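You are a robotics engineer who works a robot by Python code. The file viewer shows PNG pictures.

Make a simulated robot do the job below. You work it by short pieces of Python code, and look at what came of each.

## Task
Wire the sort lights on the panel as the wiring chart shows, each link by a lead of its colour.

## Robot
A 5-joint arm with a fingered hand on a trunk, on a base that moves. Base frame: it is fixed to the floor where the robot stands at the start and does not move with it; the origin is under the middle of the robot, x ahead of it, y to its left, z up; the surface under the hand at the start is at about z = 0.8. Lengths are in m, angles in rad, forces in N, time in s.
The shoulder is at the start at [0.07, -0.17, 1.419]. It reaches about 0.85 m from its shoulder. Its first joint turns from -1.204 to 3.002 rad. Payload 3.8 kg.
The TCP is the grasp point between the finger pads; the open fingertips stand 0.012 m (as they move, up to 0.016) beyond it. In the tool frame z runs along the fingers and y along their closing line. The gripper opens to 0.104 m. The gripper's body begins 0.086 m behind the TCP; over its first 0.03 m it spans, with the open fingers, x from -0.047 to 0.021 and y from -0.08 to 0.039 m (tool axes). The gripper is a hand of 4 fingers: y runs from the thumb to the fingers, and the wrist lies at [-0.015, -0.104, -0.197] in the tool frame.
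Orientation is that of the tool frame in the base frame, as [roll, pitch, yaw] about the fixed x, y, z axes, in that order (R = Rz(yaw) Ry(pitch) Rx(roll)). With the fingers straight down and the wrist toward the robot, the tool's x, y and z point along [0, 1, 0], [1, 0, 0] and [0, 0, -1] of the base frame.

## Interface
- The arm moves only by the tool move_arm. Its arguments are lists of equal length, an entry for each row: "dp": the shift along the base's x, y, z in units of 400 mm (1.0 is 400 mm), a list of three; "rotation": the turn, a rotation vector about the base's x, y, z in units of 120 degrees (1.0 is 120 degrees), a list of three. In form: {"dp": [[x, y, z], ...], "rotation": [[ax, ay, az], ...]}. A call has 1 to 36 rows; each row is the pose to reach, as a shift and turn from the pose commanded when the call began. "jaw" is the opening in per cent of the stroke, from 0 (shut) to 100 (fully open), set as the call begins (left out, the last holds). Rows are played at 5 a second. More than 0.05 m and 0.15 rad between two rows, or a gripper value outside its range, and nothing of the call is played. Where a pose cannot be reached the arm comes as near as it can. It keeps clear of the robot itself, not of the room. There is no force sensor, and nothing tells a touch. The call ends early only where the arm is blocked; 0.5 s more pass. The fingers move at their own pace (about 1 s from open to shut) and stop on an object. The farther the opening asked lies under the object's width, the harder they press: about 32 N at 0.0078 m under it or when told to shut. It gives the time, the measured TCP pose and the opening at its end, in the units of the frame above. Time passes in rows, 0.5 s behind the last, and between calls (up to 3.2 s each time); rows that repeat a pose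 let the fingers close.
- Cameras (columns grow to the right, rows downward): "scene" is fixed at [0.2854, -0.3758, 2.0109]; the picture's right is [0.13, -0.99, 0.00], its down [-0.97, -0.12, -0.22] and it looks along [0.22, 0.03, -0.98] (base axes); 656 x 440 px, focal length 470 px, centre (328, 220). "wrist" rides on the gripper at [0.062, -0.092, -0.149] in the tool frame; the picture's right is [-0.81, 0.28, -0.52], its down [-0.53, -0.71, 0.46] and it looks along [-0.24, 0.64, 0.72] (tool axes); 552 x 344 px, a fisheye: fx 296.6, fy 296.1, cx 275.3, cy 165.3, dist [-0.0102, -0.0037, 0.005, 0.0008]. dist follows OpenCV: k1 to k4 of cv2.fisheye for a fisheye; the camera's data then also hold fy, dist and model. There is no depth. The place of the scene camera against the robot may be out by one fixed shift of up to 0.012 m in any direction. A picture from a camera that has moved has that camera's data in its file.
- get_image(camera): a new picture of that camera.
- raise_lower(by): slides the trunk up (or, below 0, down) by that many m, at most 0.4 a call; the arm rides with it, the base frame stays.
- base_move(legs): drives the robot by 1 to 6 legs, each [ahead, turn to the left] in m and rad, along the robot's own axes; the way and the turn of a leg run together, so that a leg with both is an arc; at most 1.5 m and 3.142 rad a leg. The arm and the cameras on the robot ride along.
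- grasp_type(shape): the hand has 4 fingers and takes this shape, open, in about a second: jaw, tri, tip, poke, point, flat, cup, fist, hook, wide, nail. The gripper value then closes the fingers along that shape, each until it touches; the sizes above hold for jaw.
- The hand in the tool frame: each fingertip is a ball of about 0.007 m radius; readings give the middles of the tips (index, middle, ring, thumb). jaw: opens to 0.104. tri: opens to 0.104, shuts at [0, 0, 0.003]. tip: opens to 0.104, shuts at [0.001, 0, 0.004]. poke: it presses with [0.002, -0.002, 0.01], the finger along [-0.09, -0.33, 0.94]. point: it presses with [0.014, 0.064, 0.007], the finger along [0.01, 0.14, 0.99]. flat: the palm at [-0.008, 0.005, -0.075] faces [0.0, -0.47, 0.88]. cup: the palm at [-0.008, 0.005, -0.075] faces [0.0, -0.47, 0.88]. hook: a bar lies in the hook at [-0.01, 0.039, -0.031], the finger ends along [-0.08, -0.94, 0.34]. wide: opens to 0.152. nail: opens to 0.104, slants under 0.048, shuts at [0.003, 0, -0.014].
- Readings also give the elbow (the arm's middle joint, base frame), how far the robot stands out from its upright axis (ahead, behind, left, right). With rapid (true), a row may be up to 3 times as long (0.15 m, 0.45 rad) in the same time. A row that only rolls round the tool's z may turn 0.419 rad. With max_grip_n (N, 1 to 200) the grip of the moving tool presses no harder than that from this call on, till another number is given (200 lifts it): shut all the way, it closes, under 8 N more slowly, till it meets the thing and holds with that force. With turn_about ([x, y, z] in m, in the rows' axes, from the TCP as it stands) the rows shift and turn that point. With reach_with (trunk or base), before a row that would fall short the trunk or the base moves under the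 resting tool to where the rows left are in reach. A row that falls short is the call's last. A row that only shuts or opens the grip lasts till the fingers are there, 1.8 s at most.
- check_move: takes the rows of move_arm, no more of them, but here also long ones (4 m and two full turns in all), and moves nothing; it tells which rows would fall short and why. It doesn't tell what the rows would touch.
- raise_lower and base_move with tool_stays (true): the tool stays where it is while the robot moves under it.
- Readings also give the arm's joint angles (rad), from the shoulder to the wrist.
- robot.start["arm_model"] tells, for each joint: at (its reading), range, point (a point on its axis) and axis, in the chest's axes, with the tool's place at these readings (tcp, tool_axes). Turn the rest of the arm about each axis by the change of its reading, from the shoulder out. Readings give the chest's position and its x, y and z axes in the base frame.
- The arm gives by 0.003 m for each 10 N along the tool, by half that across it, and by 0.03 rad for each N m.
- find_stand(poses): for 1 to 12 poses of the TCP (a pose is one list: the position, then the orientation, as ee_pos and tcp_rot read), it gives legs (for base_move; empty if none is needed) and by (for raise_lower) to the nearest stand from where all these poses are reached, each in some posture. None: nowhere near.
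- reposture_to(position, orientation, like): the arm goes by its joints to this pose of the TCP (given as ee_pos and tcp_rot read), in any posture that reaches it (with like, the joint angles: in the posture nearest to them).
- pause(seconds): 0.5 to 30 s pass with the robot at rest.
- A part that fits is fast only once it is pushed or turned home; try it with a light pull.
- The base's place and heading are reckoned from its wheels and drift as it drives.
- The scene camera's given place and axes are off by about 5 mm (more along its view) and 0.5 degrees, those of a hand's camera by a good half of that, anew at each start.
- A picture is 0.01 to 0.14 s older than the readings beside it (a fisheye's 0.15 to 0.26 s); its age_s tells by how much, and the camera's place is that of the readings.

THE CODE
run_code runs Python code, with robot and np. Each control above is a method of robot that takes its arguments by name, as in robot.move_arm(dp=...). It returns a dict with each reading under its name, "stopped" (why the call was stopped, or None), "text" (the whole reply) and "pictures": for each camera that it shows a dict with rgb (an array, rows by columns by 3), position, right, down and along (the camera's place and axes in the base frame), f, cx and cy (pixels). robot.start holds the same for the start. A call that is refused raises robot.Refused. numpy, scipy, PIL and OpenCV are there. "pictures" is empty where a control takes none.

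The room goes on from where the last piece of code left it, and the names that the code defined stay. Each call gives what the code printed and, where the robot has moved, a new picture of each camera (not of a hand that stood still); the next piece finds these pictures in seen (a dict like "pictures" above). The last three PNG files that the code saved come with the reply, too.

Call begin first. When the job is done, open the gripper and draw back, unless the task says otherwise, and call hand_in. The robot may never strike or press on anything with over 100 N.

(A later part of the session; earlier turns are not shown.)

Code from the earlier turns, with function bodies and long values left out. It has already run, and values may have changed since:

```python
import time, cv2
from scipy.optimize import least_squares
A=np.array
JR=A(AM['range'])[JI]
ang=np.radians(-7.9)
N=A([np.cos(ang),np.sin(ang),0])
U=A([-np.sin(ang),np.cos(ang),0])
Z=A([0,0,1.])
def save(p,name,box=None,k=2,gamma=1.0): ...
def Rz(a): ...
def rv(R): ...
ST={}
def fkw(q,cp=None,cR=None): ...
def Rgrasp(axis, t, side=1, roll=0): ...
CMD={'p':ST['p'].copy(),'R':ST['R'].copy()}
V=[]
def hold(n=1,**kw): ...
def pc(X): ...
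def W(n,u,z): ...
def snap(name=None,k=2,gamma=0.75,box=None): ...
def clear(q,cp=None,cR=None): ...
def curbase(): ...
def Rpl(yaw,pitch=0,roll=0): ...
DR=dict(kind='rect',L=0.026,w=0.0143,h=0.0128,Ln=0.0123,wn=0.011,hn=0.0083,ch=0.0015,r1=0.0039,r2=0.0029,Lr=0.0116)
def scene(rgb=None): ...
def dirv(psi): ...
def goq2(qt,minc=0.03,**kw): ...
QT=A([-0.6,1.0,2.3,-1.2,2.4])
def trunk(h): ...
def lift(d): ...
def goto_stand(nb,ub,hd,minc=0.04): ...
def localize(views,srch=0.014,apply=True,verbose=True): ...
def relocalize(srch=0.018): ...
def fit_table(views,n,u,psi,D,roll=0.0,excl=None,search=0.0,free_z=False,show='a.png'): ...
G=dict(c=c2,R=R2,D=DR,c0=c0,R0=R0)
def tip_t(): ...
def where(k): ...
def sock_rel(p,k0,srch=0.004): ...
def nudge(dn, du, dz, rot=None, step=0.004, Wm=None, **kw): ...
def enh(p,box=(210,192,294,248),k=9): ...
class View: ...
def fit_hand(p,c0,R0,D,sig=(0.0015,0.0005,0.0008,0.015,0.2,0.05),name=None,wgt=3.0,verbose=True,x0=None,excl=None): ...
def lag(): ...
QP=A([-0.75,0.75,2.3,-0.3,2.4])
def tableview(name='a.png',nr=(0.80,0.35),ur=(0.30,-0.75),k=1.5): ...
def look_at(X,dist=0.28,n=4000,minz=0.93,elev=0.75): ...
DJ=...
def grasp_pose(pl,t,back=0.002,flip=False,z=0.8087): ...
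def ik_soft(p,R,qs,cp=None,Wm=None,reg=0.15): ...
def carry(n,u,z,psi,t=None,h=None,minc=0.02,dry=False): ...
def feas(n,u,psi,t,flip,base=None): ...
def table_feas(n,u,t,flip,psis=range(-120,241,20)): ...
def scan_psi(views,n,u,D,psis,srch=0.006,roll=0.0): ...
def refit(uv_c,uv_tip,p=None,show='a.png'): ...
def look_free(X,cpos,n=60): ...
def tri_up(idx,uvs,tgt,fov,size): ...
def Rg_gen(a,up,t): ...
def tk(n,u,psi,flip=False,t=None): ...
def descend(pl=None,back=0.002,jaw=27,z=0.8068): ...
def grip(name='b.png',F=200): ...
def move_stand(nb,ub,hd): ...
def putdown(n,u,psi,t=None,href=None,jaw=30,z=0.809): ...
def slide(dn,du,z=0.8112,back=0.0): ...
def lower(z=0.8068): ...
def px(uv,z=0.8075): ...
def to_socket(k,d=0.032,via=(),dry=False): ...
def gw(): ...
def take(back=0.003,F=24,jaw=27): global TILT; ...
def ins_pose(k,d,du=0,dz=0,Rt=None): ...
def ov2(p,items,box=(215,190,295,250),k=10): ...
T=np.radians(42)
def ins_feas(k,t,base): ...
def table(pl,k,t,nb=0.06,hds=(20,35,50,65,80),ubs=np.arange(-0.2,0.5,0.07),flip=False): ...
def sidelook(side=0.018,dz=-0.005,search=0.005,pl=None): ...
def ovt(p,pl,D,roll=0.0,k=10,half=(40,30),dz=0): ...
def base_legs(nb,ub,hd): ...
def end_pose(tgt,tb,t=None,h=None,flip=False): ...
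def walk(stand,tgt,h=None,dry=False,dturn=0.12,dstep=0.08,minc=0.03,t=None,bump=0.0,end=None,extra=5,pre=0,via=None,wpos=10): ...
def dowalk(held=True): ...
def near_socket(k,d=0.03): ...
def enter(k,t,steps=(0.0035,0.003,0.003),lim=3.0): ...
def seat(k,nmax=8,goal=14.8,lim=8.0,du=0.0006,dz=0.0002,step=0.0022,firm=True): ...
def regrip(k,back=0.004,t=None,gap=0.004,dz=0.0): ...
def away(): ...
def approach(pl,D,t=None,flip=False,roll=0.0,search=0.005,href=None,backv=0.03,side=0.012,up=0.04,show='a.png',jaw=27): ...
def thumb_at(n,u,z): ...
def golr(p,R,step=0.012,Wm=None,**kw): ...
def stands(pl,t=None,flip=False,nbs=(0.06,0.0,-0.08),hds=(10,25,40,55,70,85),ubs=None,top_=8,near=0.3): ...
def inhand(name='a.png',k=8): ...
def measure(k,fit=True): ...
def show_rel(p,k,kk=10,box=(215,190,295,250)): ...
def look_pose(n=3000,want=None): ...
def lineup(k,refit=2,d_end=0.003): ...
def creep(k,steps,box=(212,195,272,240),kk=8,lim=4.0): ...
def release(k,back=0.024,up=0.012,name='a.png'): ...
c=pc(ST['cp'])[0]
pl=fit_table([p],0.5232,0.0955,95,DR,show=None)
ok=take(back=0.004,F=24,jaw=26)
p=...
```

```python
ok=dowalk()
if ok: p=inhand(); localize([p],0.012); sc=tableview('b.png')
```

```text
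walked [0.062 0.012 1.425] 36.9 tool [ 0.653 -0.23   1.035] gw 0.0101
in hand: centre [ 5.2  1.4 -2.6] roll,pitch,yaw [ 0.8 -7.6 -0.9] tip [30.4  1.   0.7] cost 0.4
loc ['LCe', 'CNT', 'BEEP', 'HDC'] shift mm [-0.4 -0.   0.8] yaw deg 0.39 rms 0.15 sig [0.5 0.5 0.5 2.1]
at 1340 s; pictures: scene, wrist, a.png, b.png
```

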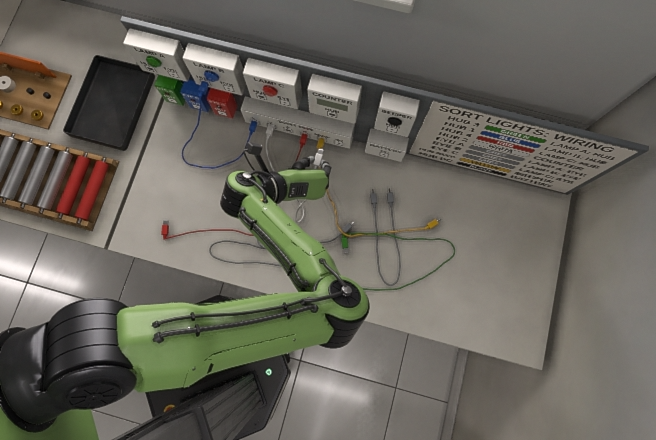

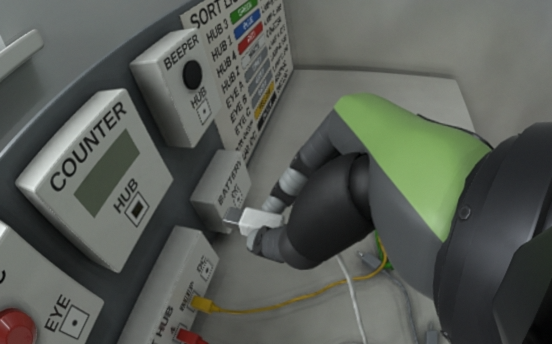

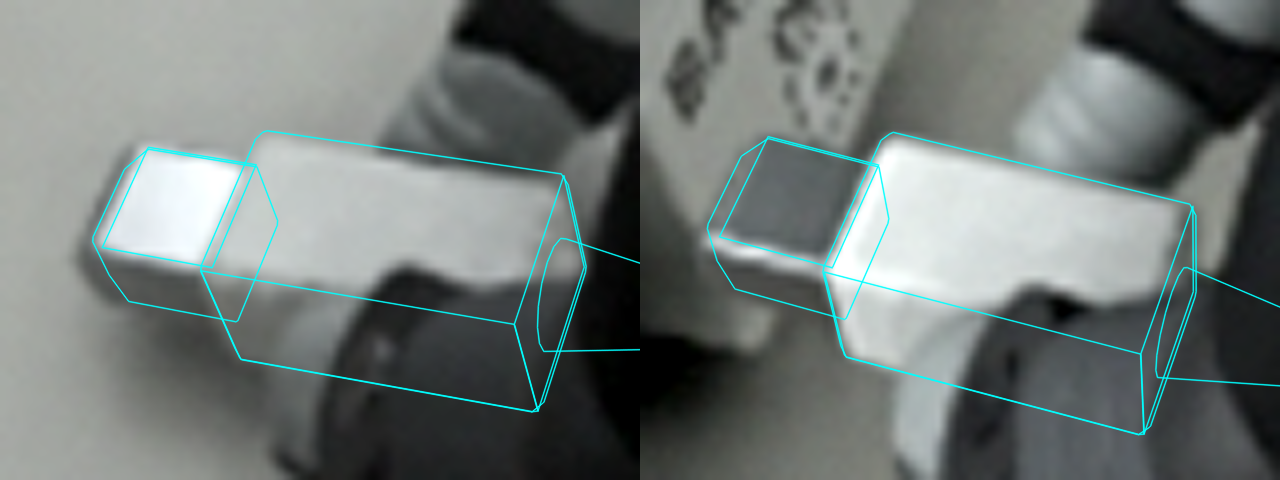

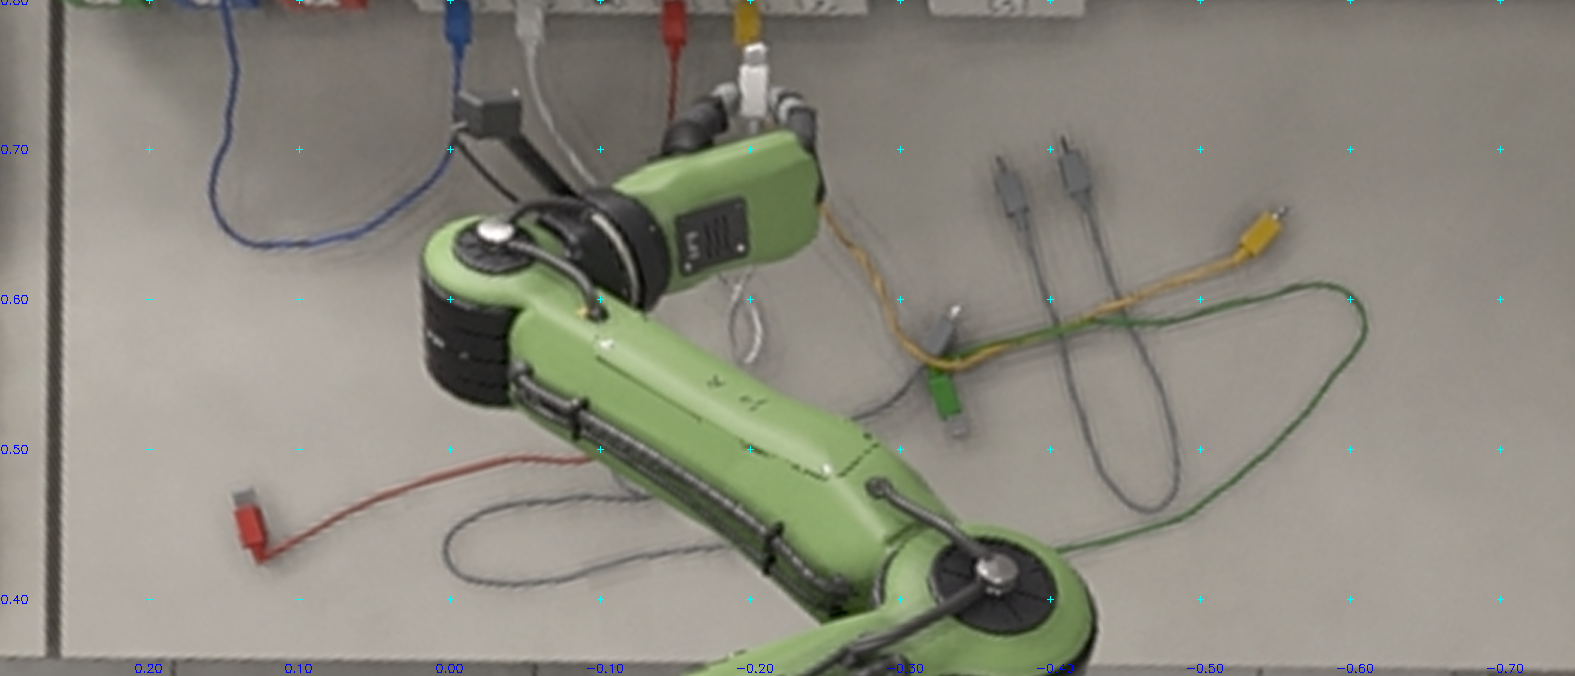

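```python
def measure(k,fit=True,jump=0.0022):
    p=snap(); X=sock_rel(p,k)
    if fit:
        t0=tip_t(); old=(G['c'],G['R']); c,R=fit_hand(p,G['c'],G['R'],G['D'],sig=SIG2); G.update(c=c,R=R)
        if np.linalg.norm(tip_t()-t0)>jump: print('  fit jumped; kept the old one'); G['c'],G['R']=old
    t=ST['p']+ST['R']@tip_t()-X; e=rv(np.stack([N,U,Z],1).T@ST['R']@G['R']@Rpl(0,0,G['roll']).T); t=A([t@N,t@U,t[2]])
    print(' tip to socket mm (n,u,z)',np.round(t*1e3,1),'angles',np.round(np.degrees(e),1)); return p,t,e
SIG2=[0.001,0.0006,0.0004,0.02,0.04,0.04]
if near_socket('CNT'): p,t,e=lineup('CNT')
```

```text
insert h 1.436 [-0.07  0.86  1.59 -1.53  2.46] [-0. -0. -0.]
 seen ['CNT'] shift [ 0.8  1.3 -0.1]
in hand: centre [ 4.7  1.2 -2.3] roll,pitch,yaw [ 1.2 -7.6 -0.2] tip [29.9  1.1  1. ] cost 0.29
 tip to socket mm (n,u,z) [-32.7   0.7   1.6] angles [-0.5 -0.6  0.8]
 seen ['CNT'] shift [ 0.5 -0.6  0.3]
in hand: centre [ 4.7  1.2 -2.3] roll,pitch,yaw [ 0.8 -7.   0.1] tip [30.   1.2  0.8] cost 0.16
 tip to socket mm (n,u,z) [-14.6   0.5   0.7] angles [-0.3 -0.   0.5]
 seen ['CNT'] shift [-0.2  1.6 -0.4]
 tip to socket mm (n,u,z) [-2.5 -1.7 -2.1] angles [0.1 0.5 0.3]
 seen ['CNT'] shift [-0.2  1.6 -0.4]
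[-2.7  0.9 -0.8]
at 1348 s; pictures: scene, wrist, b.png, a.png
```

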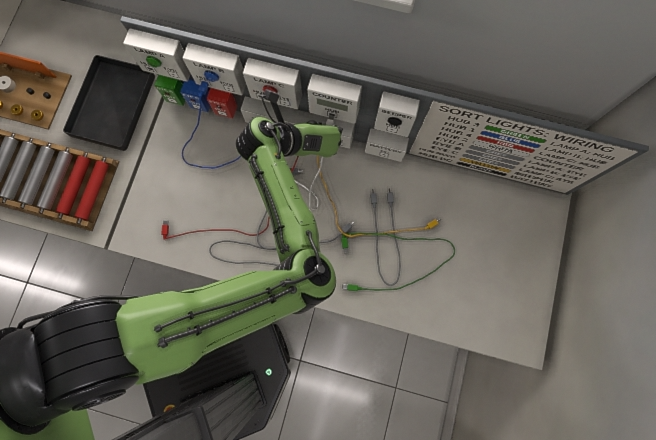

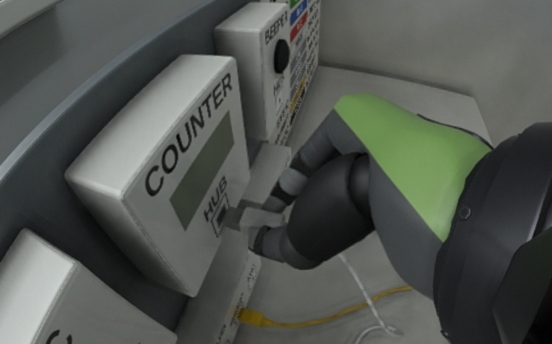

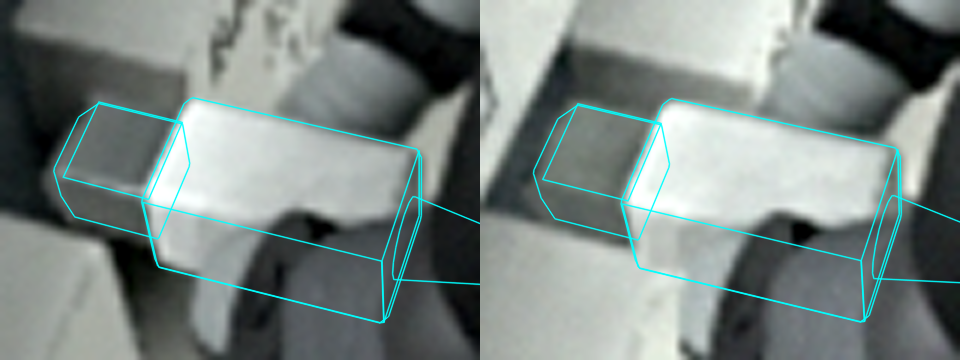

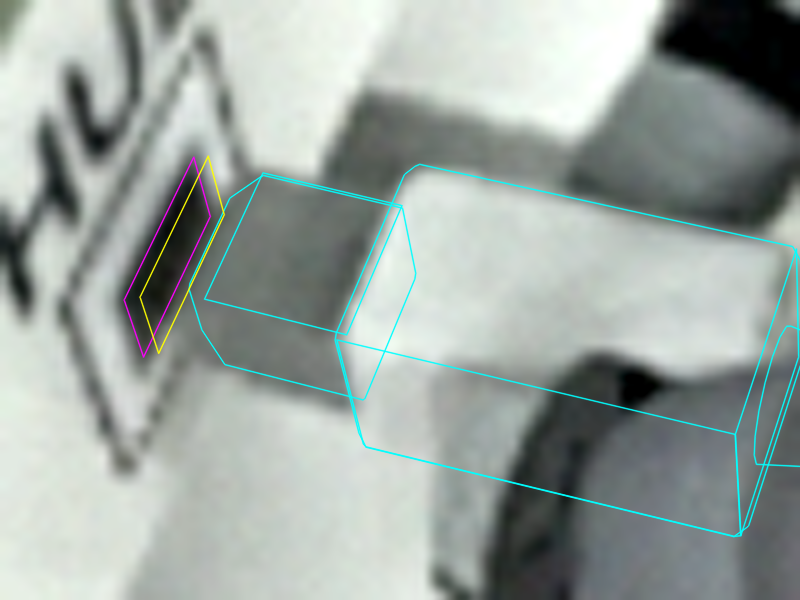

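```python
import io,contextlib
def quiet(f,*a,**k):
    with contextlib.redirect_stdout(io.StringIO()): return f(*a,**k)
def meas_avg(k,n=4):
    ts=[];ls=[]
    for i in range(n):
        hold(1); p,t,e=quiet(measure,k,fit=False); ts.append(t); ls.append(lag())
    ts=A(ts); t=ts.mean(0); ST['bias']=np.mean(ls,0); print(' avg tip',np.round(t*1e3,1),'sd',np.round(ts.std(0)*1e3,1),'angles',np.round(np.degrees(e),1),'bias',np.round(ST['bias'],1)); return p,t,e
p,t,e=meas_avg('CNT')
p=creep('CNT',[(0.001,-t[1],-t[2]),0.0025,0.0025],box=(205,190,285,250),kk=6,lim=6)
```

```text
avg tip [-2.4 -1.6 -1.9] sd [0.  0.1 0. ] angles [0.1 0.5 0.3] bias [-2.7  0.8 -0.6]
[-2.  -0.5  0.6] (array([-1.1,  0.1,  0.8]), array([0.1, 0.5, 0.3])) 0.0087
[-1.3 -1.   1.6] (array([ 2.1, -0.5,  1.8]), array([0.3, 0.6, 0.3])) 0.0087
[-1.4  1.5  0.3] (array([4.6, 2. , 0.6]), array([0.3, 0.5, 0.3])) 0.0087
at 1352 s; pictures: scene, wrist, a.png
```

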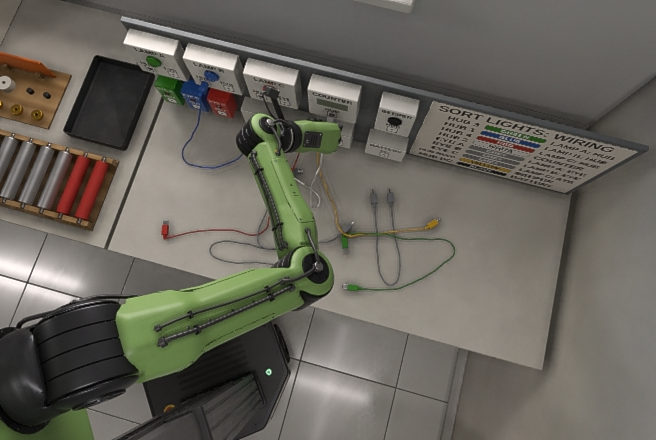

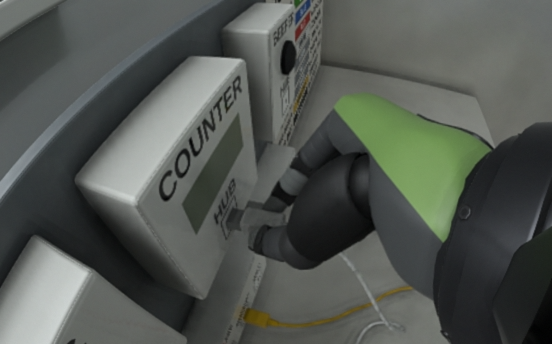

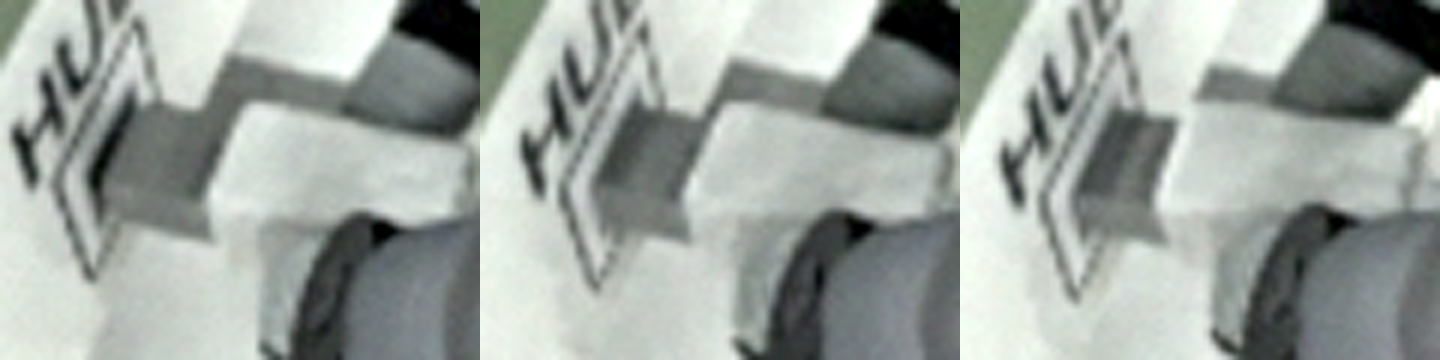

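```python
nudge(0.0,-0.0008,-0.0012)
p=seat('CNT',nmax=4,lim=7,goal=11,du=0.0003,dz=0.0,step=0.0022,firm=False)
```

```text
[-4.1  0.1  0.3] (array([ 4.1,  0.1, -0.7]), array([0.2, 0.5, 0.3])) 0.0086
[-4.9 -0.3  0.1] (array([ 5.5,  0. , -1. ]), array([0.4, 0.7, 0.3])) 0.0069
[-6.7 -0.4  0.3] (array([ 5.8,  0.2, -0.7]), array([0.4, 0.8, 0.4])) 0.0069
[-6.7 -0.6  0.8] (array([ 8. ,  0.2, -0.3]), array([0.5, 0.9, 0.4])) 0.0069
at 1356 s; pictures: scene, wrist, a.png
```

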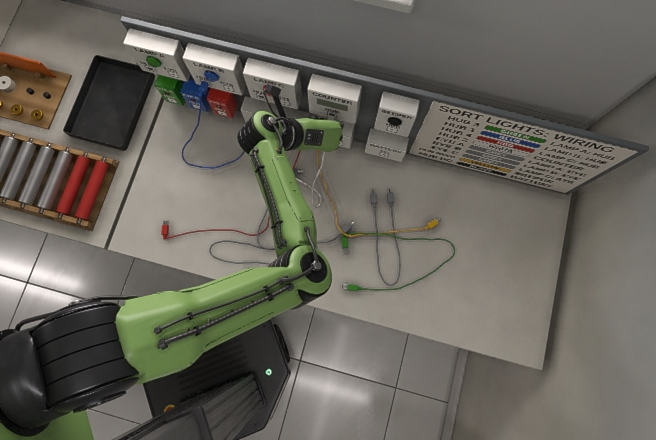

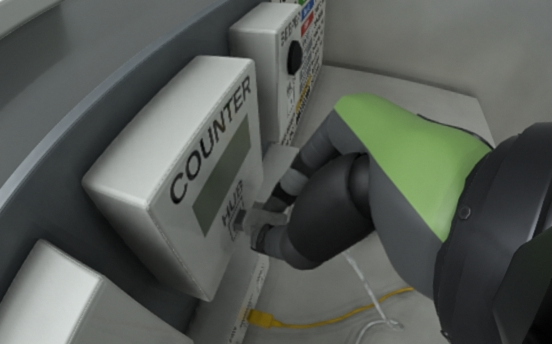

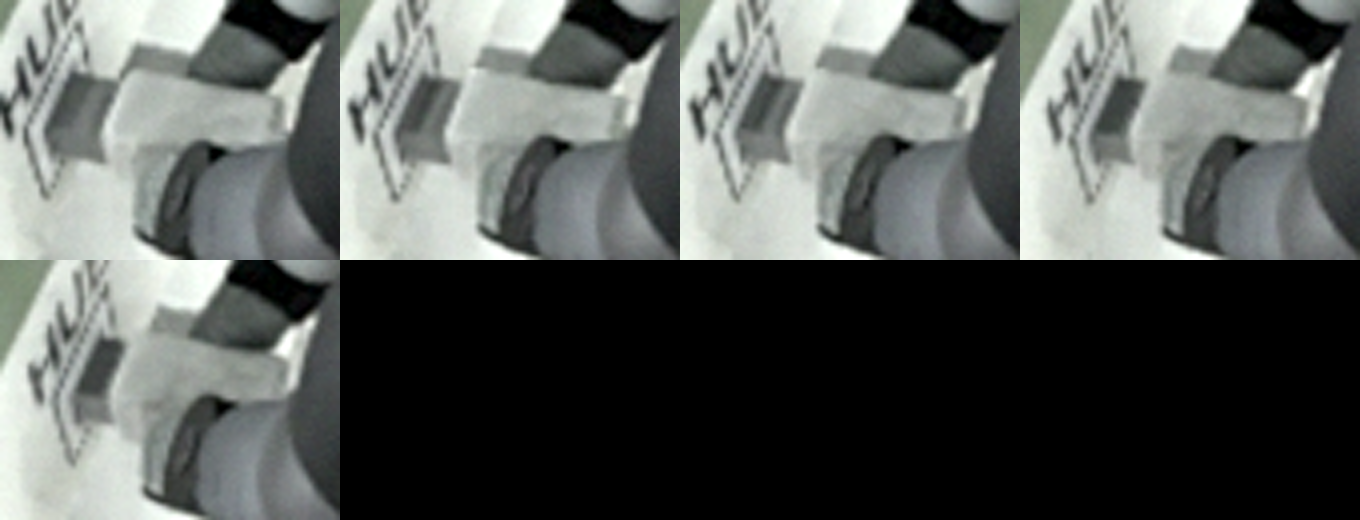

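```python
nudge(0.0015,0.0003,0); print(lag(),where('CNT'))
g=regrip('CNT',gap=0.0055,t=np.radians(40))
def seat2(k,nmax=9,lim=8.0,du=0.0007,dz=0.0,step=0.0022,goal=None):
    b=lag()[0]; w0=where(k)[0][0]; ims=[]; goal=(G['D']['Ln']*1e3+3.6) if goal is None else goal
    for i in range(nmax):
        nudge(step,du,dz); print(lag(),where(k)[0],gw()); p=snap(); ims.append(enh(p,box=(215,190,300,255),k=4))
        if lag()[0]-b<-lim or gw()<0.004 or where(k)[0][0]>goal: break
    hold(1); p=snap(); ims.append(enh(p,box=(215,190,300,255),k=4)); ims=ims[-4:]
    save(np.hstack(ims),'a.png',k=1); return p
p=seat2('CNT')
```

```text
[-6.7 -1.1  1.4] (array([9.6, 0. , 0.4]), array([0.4, 0.9, 0.4]))
no socket seen
CNT gap mm 5.0 off [ 0.5 -0.3] pitch,yaw [-0.2 -0.1] cost 0.17
regripped 0.0083 [-2.  -0.1  0.7] (array([ 7. ,  0.8, -0.5]), array([2.3, 1.3, 1.1]))
[-4.  -0.6  0.6] [ 7.2  0.9 -0.7] 0.0083
[-5.  -0.7  0.2] [ 8.4  1.4 -1.1] 0.0082
[-6.2 -1.6 -0.1] [ 9.4  1.2 -1.4] 0.0086
[-8.1 -1.5  1.1] [ 9.7  1.9 -0.3] 0.0086
[-9.4 -3.6  0. ] [10.6  0.5 -1.3] 0.0088
[-6.  -1.6  0.2] [16.2  3.1 -1.2] 0.0081
at 1367 s; pictures: scene, wrist, b.png, a.png
```

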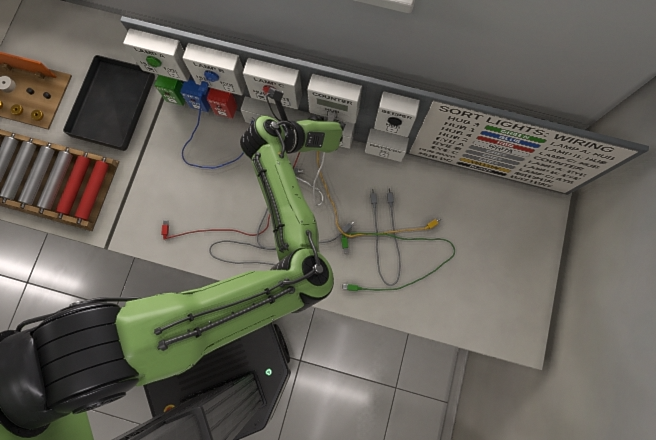

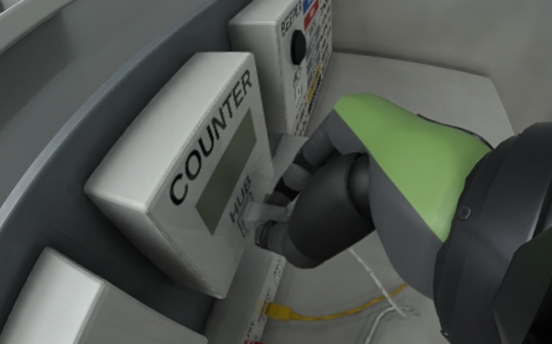

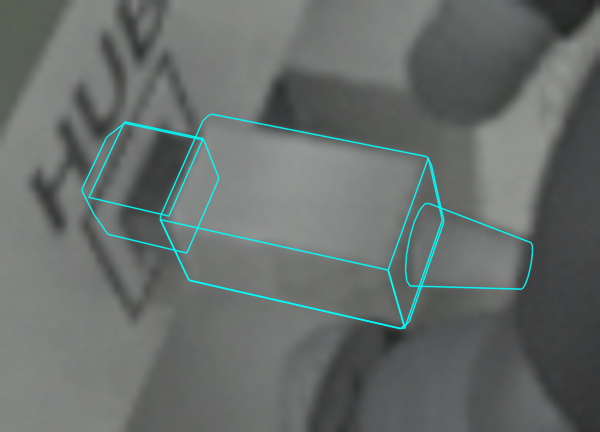

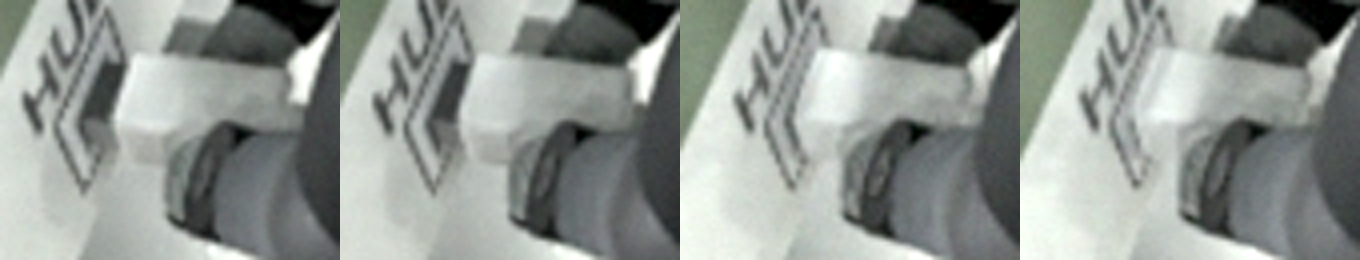

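```python
nudge(0.0015,0.0003,0); print(lag(),where('CNT')[0])
p,x=release('CNT')
```

```text
[-7.1 -1.5  0.3] [16.6  3.3 -1. ]
unloaded [-3.4  0.4 -0.5]
no socket seen
CNT gap mm -0.5 off [ 0.9 -0.4] pitch,yaw [-0.9 -1.7] cost 0.24
at 1371 s; pictures: scene, wrist, a.png, b.png
```

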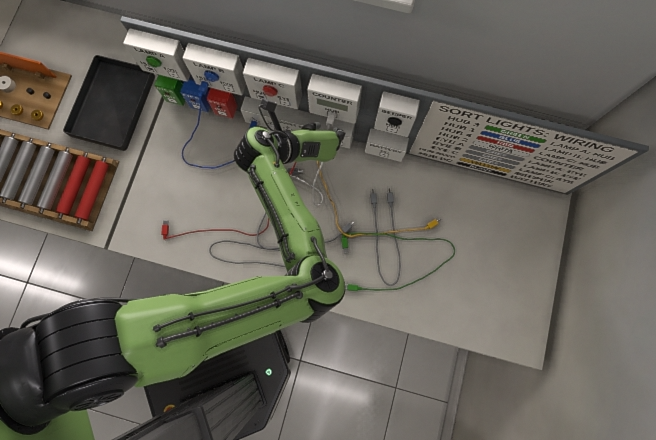

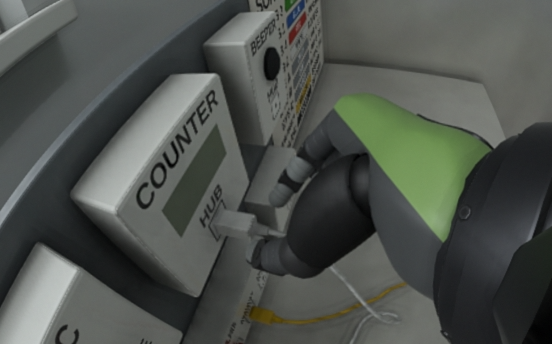

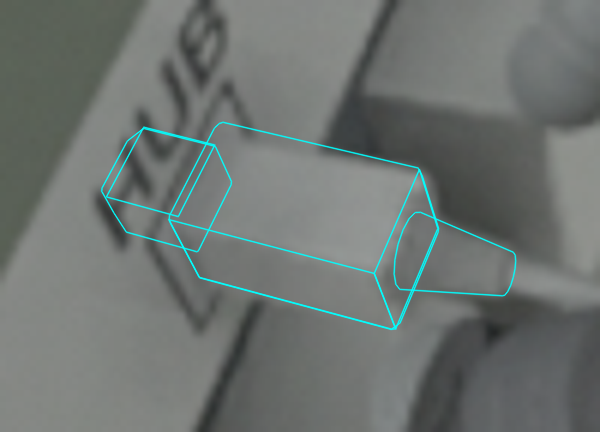

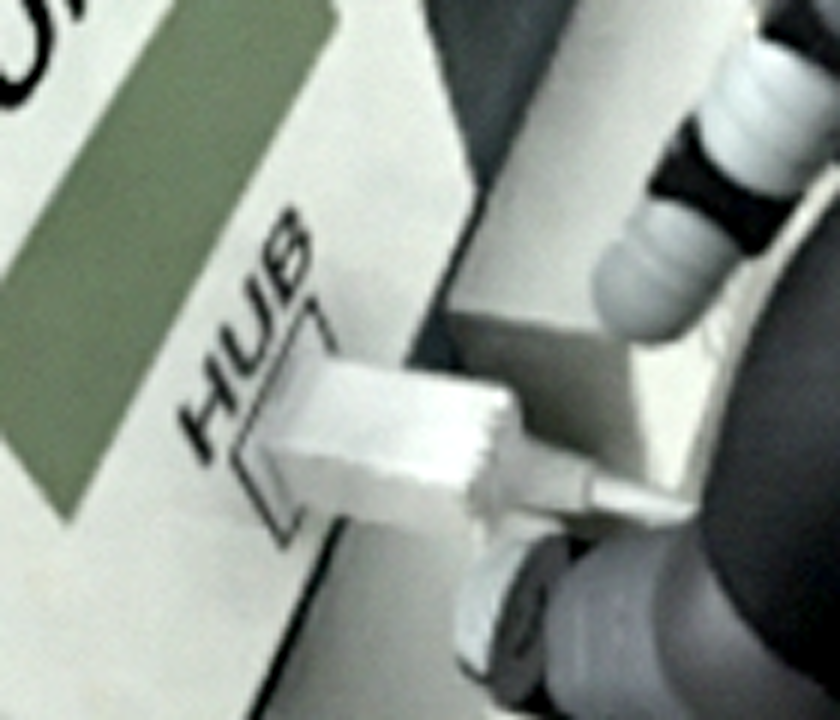

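```python
def away():
    golr(CMD['p']-0.03*N+0.05*Z,CMD['R'],step=0.015)
    dz=max(0,1.10-ST['p'][2]); up=min(dz,1.485-ST['cp'][2]); lift(up)
    golr(CMD['p']-0.05*N+(dz-up)*Z,CMD['R'],step=0.02,Wm=np.eye(3)); trunk(max(1.45,ST['cp'][2])); return goq2(QP,minc=0.06)
def move_stand(nb,ub,hd):
    if not(trunk(1.47) and goq2(QT,minc=0.04) and goto_stand(nb,ub,hd)): return False
    x=relocalize(); print('stand',np.round(pc(ST['cp'])[0],3),round(np.degrees(curbase()[2]-ang),1)); return x is not None
away(); sc=tableview('a.png')
L=stands((0.673,-0.373,18),nbs=(0.06,),hds=(10,20,30,40,50,60),top_=8,near=0.3)
table(None,'EC',T,hds=(35,45),ubs=(0.25,0.32,0.4))
```

```text
15 stands
cost 0.39 nb 0.060 ub -0.023 hd 20.0 | h 1.206 q [-0.33, 1.0, 1.78, -1.04, 2.42] s [0.5, -0.7, 1.3] r [0.5, 0.8, 0.2]
cost 0.40 nb 0.060 ub 0.027 hd 10.0 | h 1.231 q [-0.03, 0.74, 1.57, -0.89, 1.97] s [0.2, -1.0, 1.0] r [0.7, 0.6, 0.5]
cost 0.42 nb 0.060 ub 0.027 hd 20.0 | h 1.230 q [-0.38, 1.04, 1.62, -0.85, 2.48] s [0.9, -0.4, 1.0] r [0.5, 0.9, 0.1]
cost 0.42 nb 0.060 ub -0.023 hd 10.0 | h 1.174 q [0.0, 0.72, 1.81, -1.15, 1.94] s [-0.1, -1.3, 1.1] r [0.7, 0.5, 0.5]
cost 0.42 nb 0.060 ub -0.073 hd 20.0 | h 1.172 q [-0.24, 0.93, 1.94, -1.25, 2.32] s [0.2, -1.2, 1.4] r [0.6, 0.7, 0.3]
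cost 0.45 nb 0.060 ub 0.077 hd 10.0 | h 1.287 q [0.01, 0.71, 1.26, -0.61, 1.93] s [0.3, -1.0, 0.8] r [0.7, 0.6, 0.5]
cost 0.49 nb 0.060 ub 0.077 hd 20.0 | h 1.253 q [-0.37, 1.04, 1.42, -0.66, 2.47] s [1.1, -0.4, 0.7] r [0.5, 0.9, 0.1]
cost 0.57 nb 0.060 ub -0.123 hd 30.0 | h 1.182 q [-0.49, 1.12, 2.01, -1.33, 2.71] s [0.3, -1.1, 1.8] r [0.5, 0.9, 0.1]
35 0.25 - | h 1.09 q [0.23, 0.91, 1.93, -1.96, 2.3] e [1, 0, 1]
35 0.32 - | h 1.21 q [-0.07, 0.94, 1.72, -1.58, 2.54] e [0, 0, 0]
35 0.4 - | h 1.29 q [-0.21, 0.96, 1.45, -1.24, 2.65] e [0, 0, 0]
45 0.25 - | h 1.26 q [-0.2, 0.94, 1.68, -1.61, 2.75] e [0, 0, 0]
45 0.32 - | h 1.31 q [-0.33, 0.95, 1.47, -1.33, 2.85] e [0, 0, 0]
45 0.4 - | h 1.35 q [-0.39, 0.96, 1.23, -1.04, 2.91] e [0, 0, 0]
at 1380 s; pictures: scene, wrist, a.png
```

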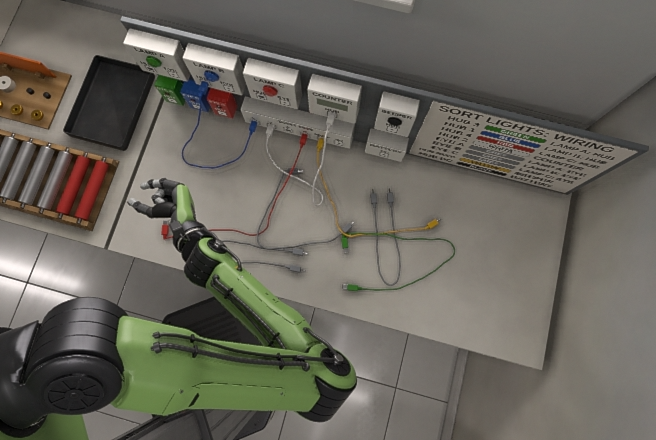

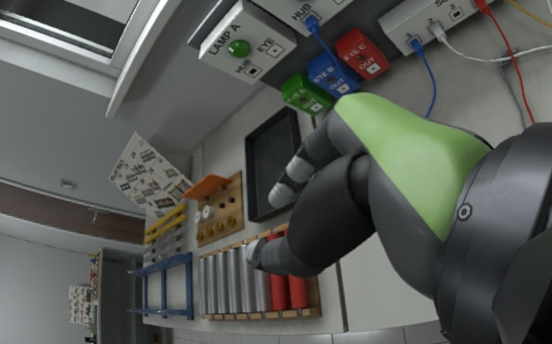

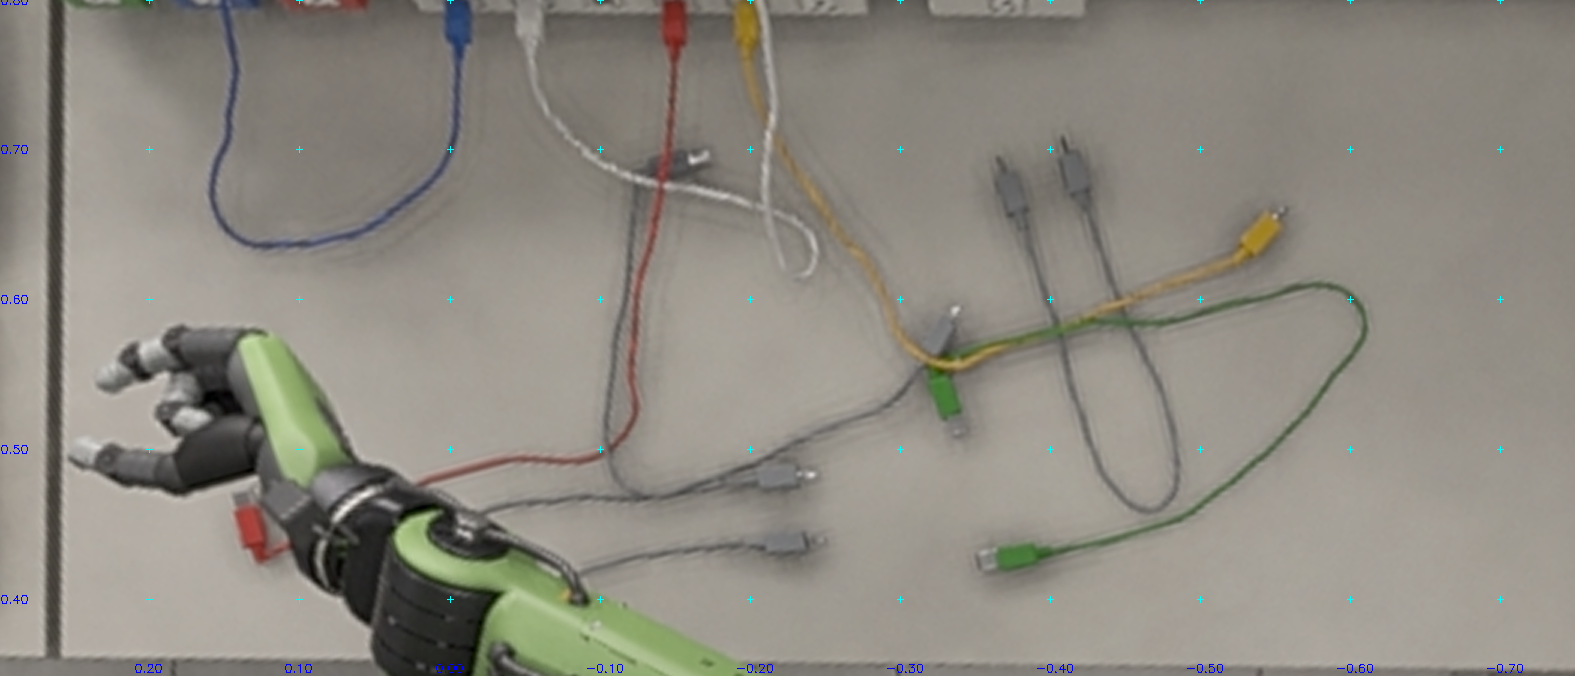

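```python
c=pc(ST['cp'])[0]; ok=move_stand(c[0],c[1],18)
if ok: pl=approach((0.672,-0.373,17),DJ,search=0.003,backv=0.035,side=0.010); print(pl)
```

```text
loc ['LCh', 'LCe'] shift mm [1.2 2.  0.8] yaw deg -0.21 rms 0.08 sig [1.6 0.7 0.9 9.4]
loc ['LBe', 'LCh', 'LCe'] shift mm [-0.1 -0.   0.9] yaw deg -0.19 rms 0.06 sig [1.  0.7 0.7 4.6]
stand [0.064 0.011 1.47 ] 18.4
h 1.219 [-0.33  1.    1.7  -0.95  2.41] err deg [-0. -0. -0.]
plug [ 0.6706 -0.3711  0.8072] 18.1 cost 0.05
(np.float64(0.670569519908464), np.float64(-0.3711399942462281), np.float64(18.12791833941431))
at 1395 s; pictures: scene, wrist, a.png
```

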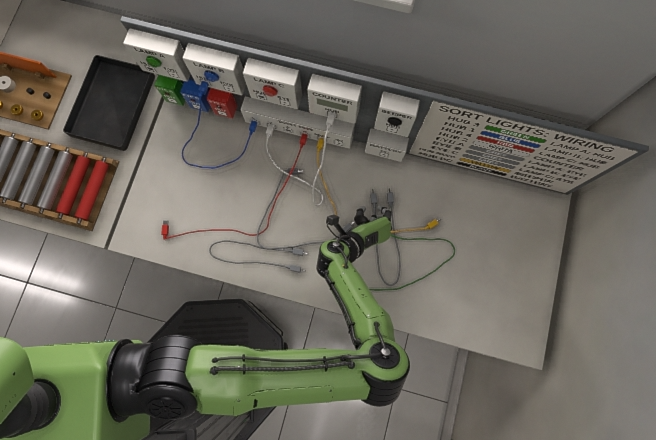

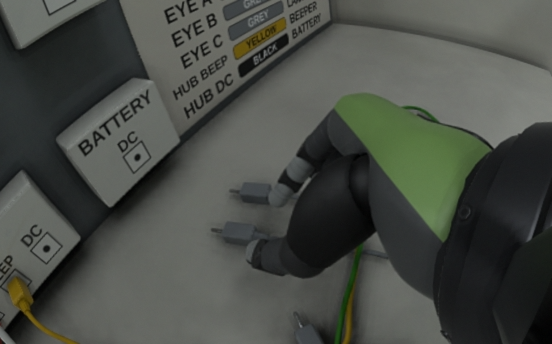

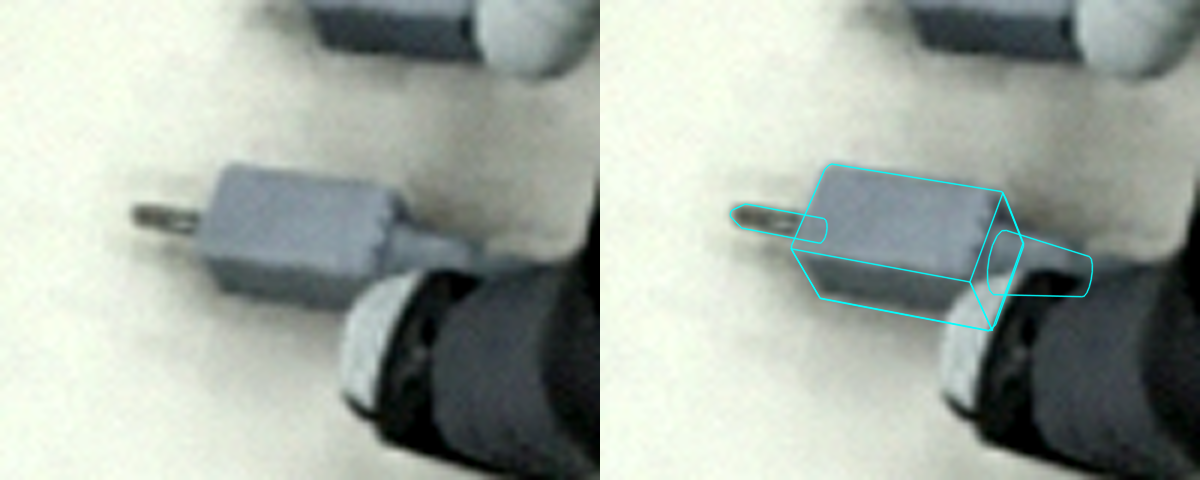

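```python
G['pl']=(pl[0],pl[1]-0.0003,19.5)
ok=take(back=0.005,F=24,jaw=24); print(ok)
def scv(box=(150,100,520,320),k=2):
    s=scene(); return cv2.resize(s['rgb'][box[1]:box[3],box[0]:box[2]],None,fx=k,fy=k,interpolation=cv2.INTER_CUBIC)
if ok:
    p=inhand(); golr(CMD['p']+0.015*N,CMD['R'],Wm=np.eye(3)); lift(0.10); i1=scv(); lift(0.11); i2=scv(); save(np.hstack([i1,i2]),'b.png',k=1); print(gw(),ST['cp'][2],pc(ST['p']))
```

```text
down: off mm [-0.4  1.1  2.1] deg [ 0.  -0.1  0.5] tips z [0.8086 0.8107]
grip 0.0067 0.0078 [0.0004, 0.0127, 0.0036] [0.0021, -0.0105, 0.0028]
plug [ 0.6713 -0.3721  0.8072] 20.0 cost 0.17
 table: centre [ 5.4 -1.2 -1.3] [ 0.1 -0.1  0.1]
 lifted 0.0079
True
in hand: centre [ 5.5 -0.9 -1. ] roll,pitch,yaw [-0.1  1.9  0.5] tip [32.9 -0.7 -1.9] cost 0.06
0.009 1.4761 [[ 0.6791 -0.3758  1.0655]]
at 1407 s; pictures: scene, wrist, a.png, b.png
```

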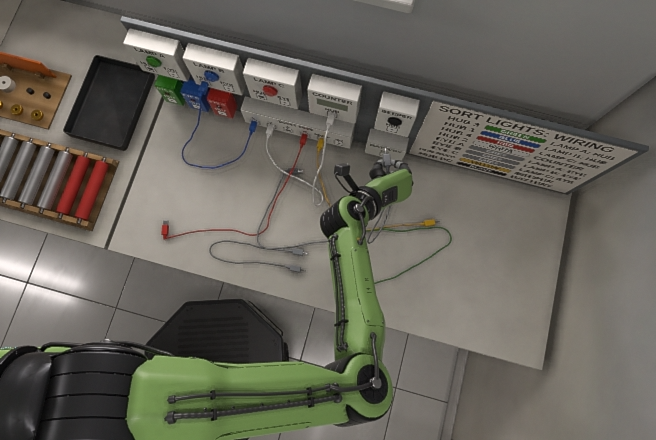

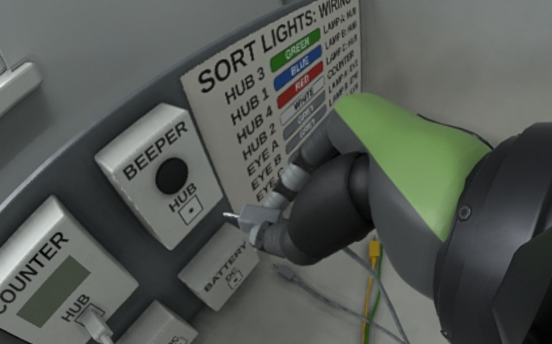

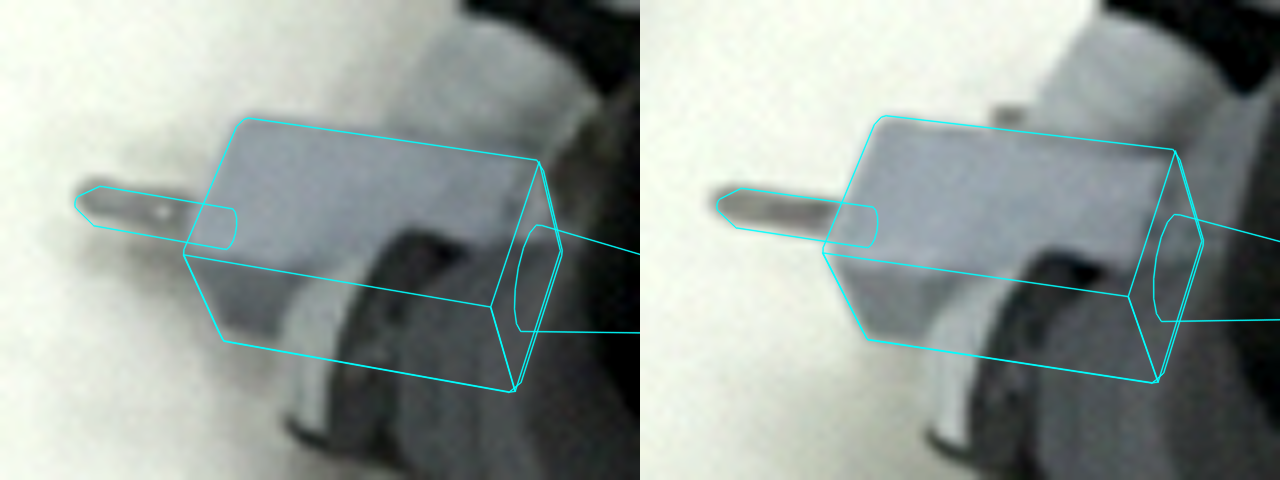

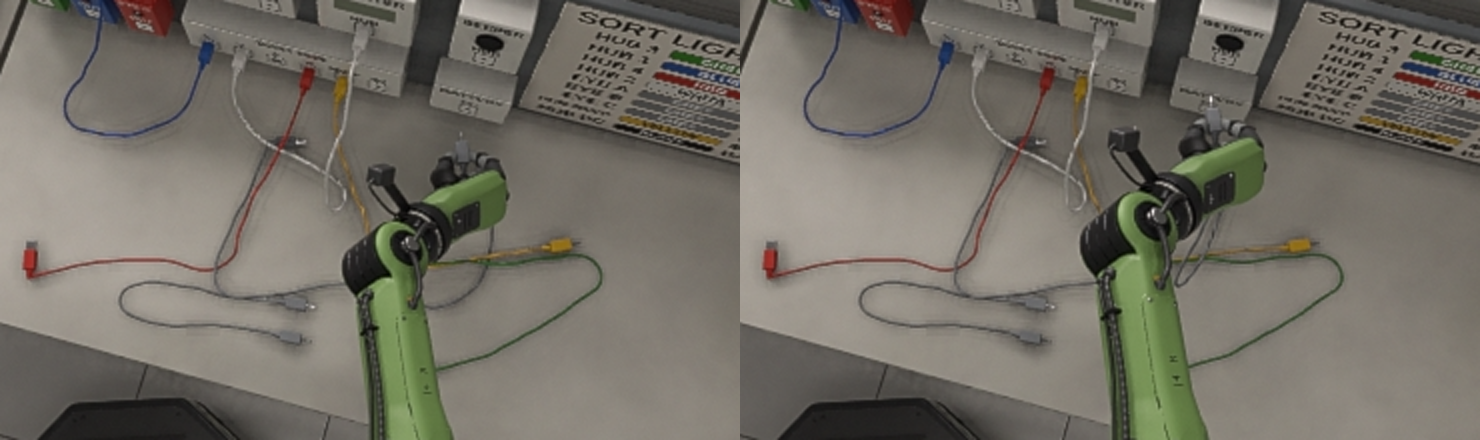

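```python
p=snap(); save(enh(p,box=(250,220,440,344),k=6),'a.png',k=1); s=scene(); save(enh(s,box=(340,180,460,270),k=8),'b.png',k=1)
```

```text
at 1409 s; pictures: a.png, b.png
```

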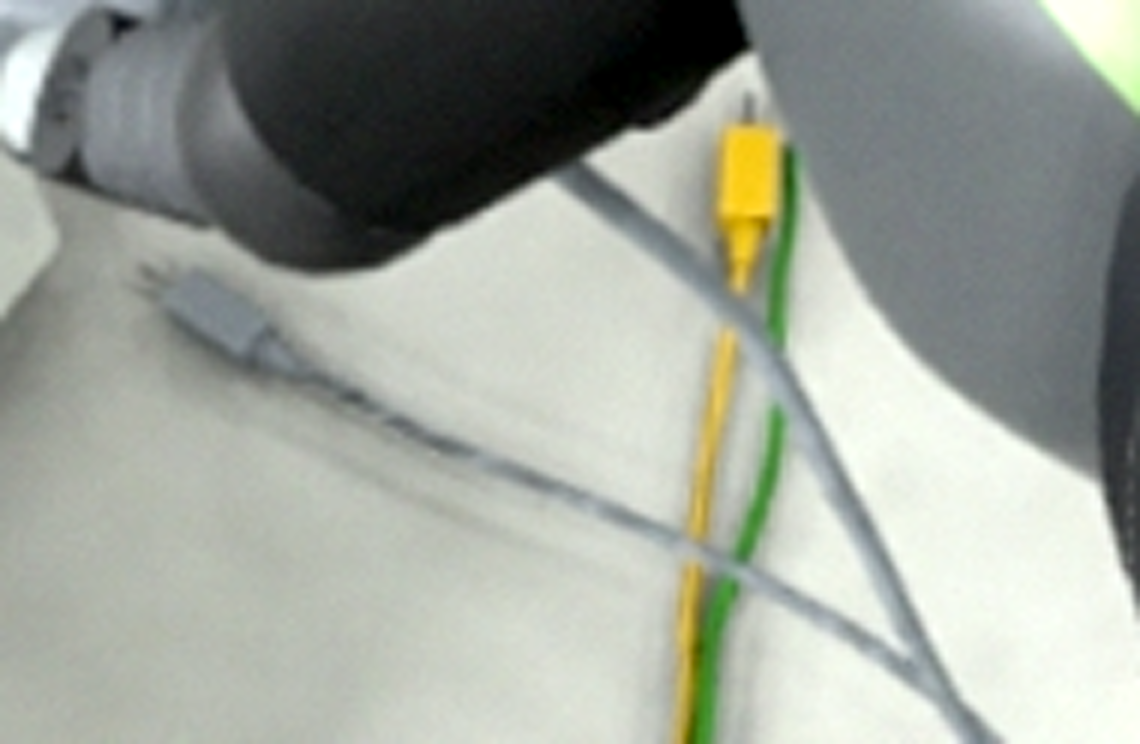

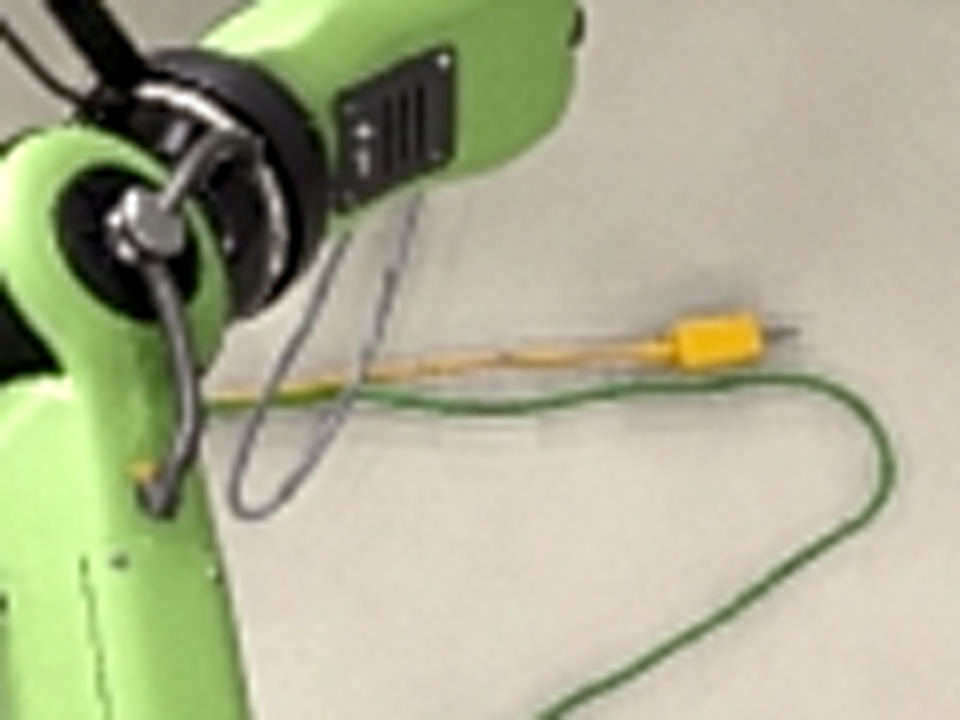

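```python
def free_pose(n,u,z,psi=0,t=None,h=None,qs=None,base=None,wo=0.5,up=0):
    h=ST['cp'][2] if h is None else h; b=curbase() if base is None else base; cp=A([b[0],b[1],h]); cR=Rz(b[2]); qs=ST['q'] if qs is None else A(qs)
    R=Rgrasp(dirv(np.radians(psi)),(G['t'] if t is None else t)+np.radians(up)); X=W(n,u,z); lo,hi=JR[:,0]+.12,JR[:,1]-.12; lo[2]=0.35; lo[1]=0.25; lo[4]=0.3
    def f(q):
        a,B,_=fkw(q,cp,cR); return np.r_[(a-X)*50,wo*rv(B@R.T),0.1*(q-qs)]
    q=least_squares(f,np.clip(qs,lo+1e-3,hi-1e-3),bounds=(lo,hi)).x; a,B,_=fkw(q,cp,cR); x=B@G['R'][:,0]
    print('pose',np.round(q,2),np.round(pc(a)[0],3),'psi',round(np.degrees(np.arctan2(x@U,x@N))),'up',round(np.degrees(np.arcsin(x[2]))),'clear',np.round(clear(q,cp,cR),2)); return h,q
ims=[]
for z in (1.2,1.3,1.38):
    h,q=free_pose(0.665,-0.385,z,psi=18,up=20)
    if not goq2(q,minc=0.05): break
    hold(3); ims.append(scv(box=(270,60,520,300),k=2)); print(gw())
save(np.hstack(ims),'b.png',k=1)
```

```text
pose [-0.46  1.35  2.   -1.38  2.88] [ 0.665 -0.385  1.2  ] psi 5 up 8 clear [0.38 0.12 0.36 0.66]
0.009
pose [-0.33  1.43  2.13 -1.69  2.88] [ 0.665 -0.385  1.3  ] psi -1 up 16 clear [0.47 0.18 0.36 0.68]
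0.0094
pose [-0.16  1.46  2.18 -1.85  2.82] [ 0.665 -0.385  1.38 ] psi -6 up 23 clear [0.55 0.25 0.36 0.71]
0.0089
at 1416 s; pictures: scene, wrist, b.png
```

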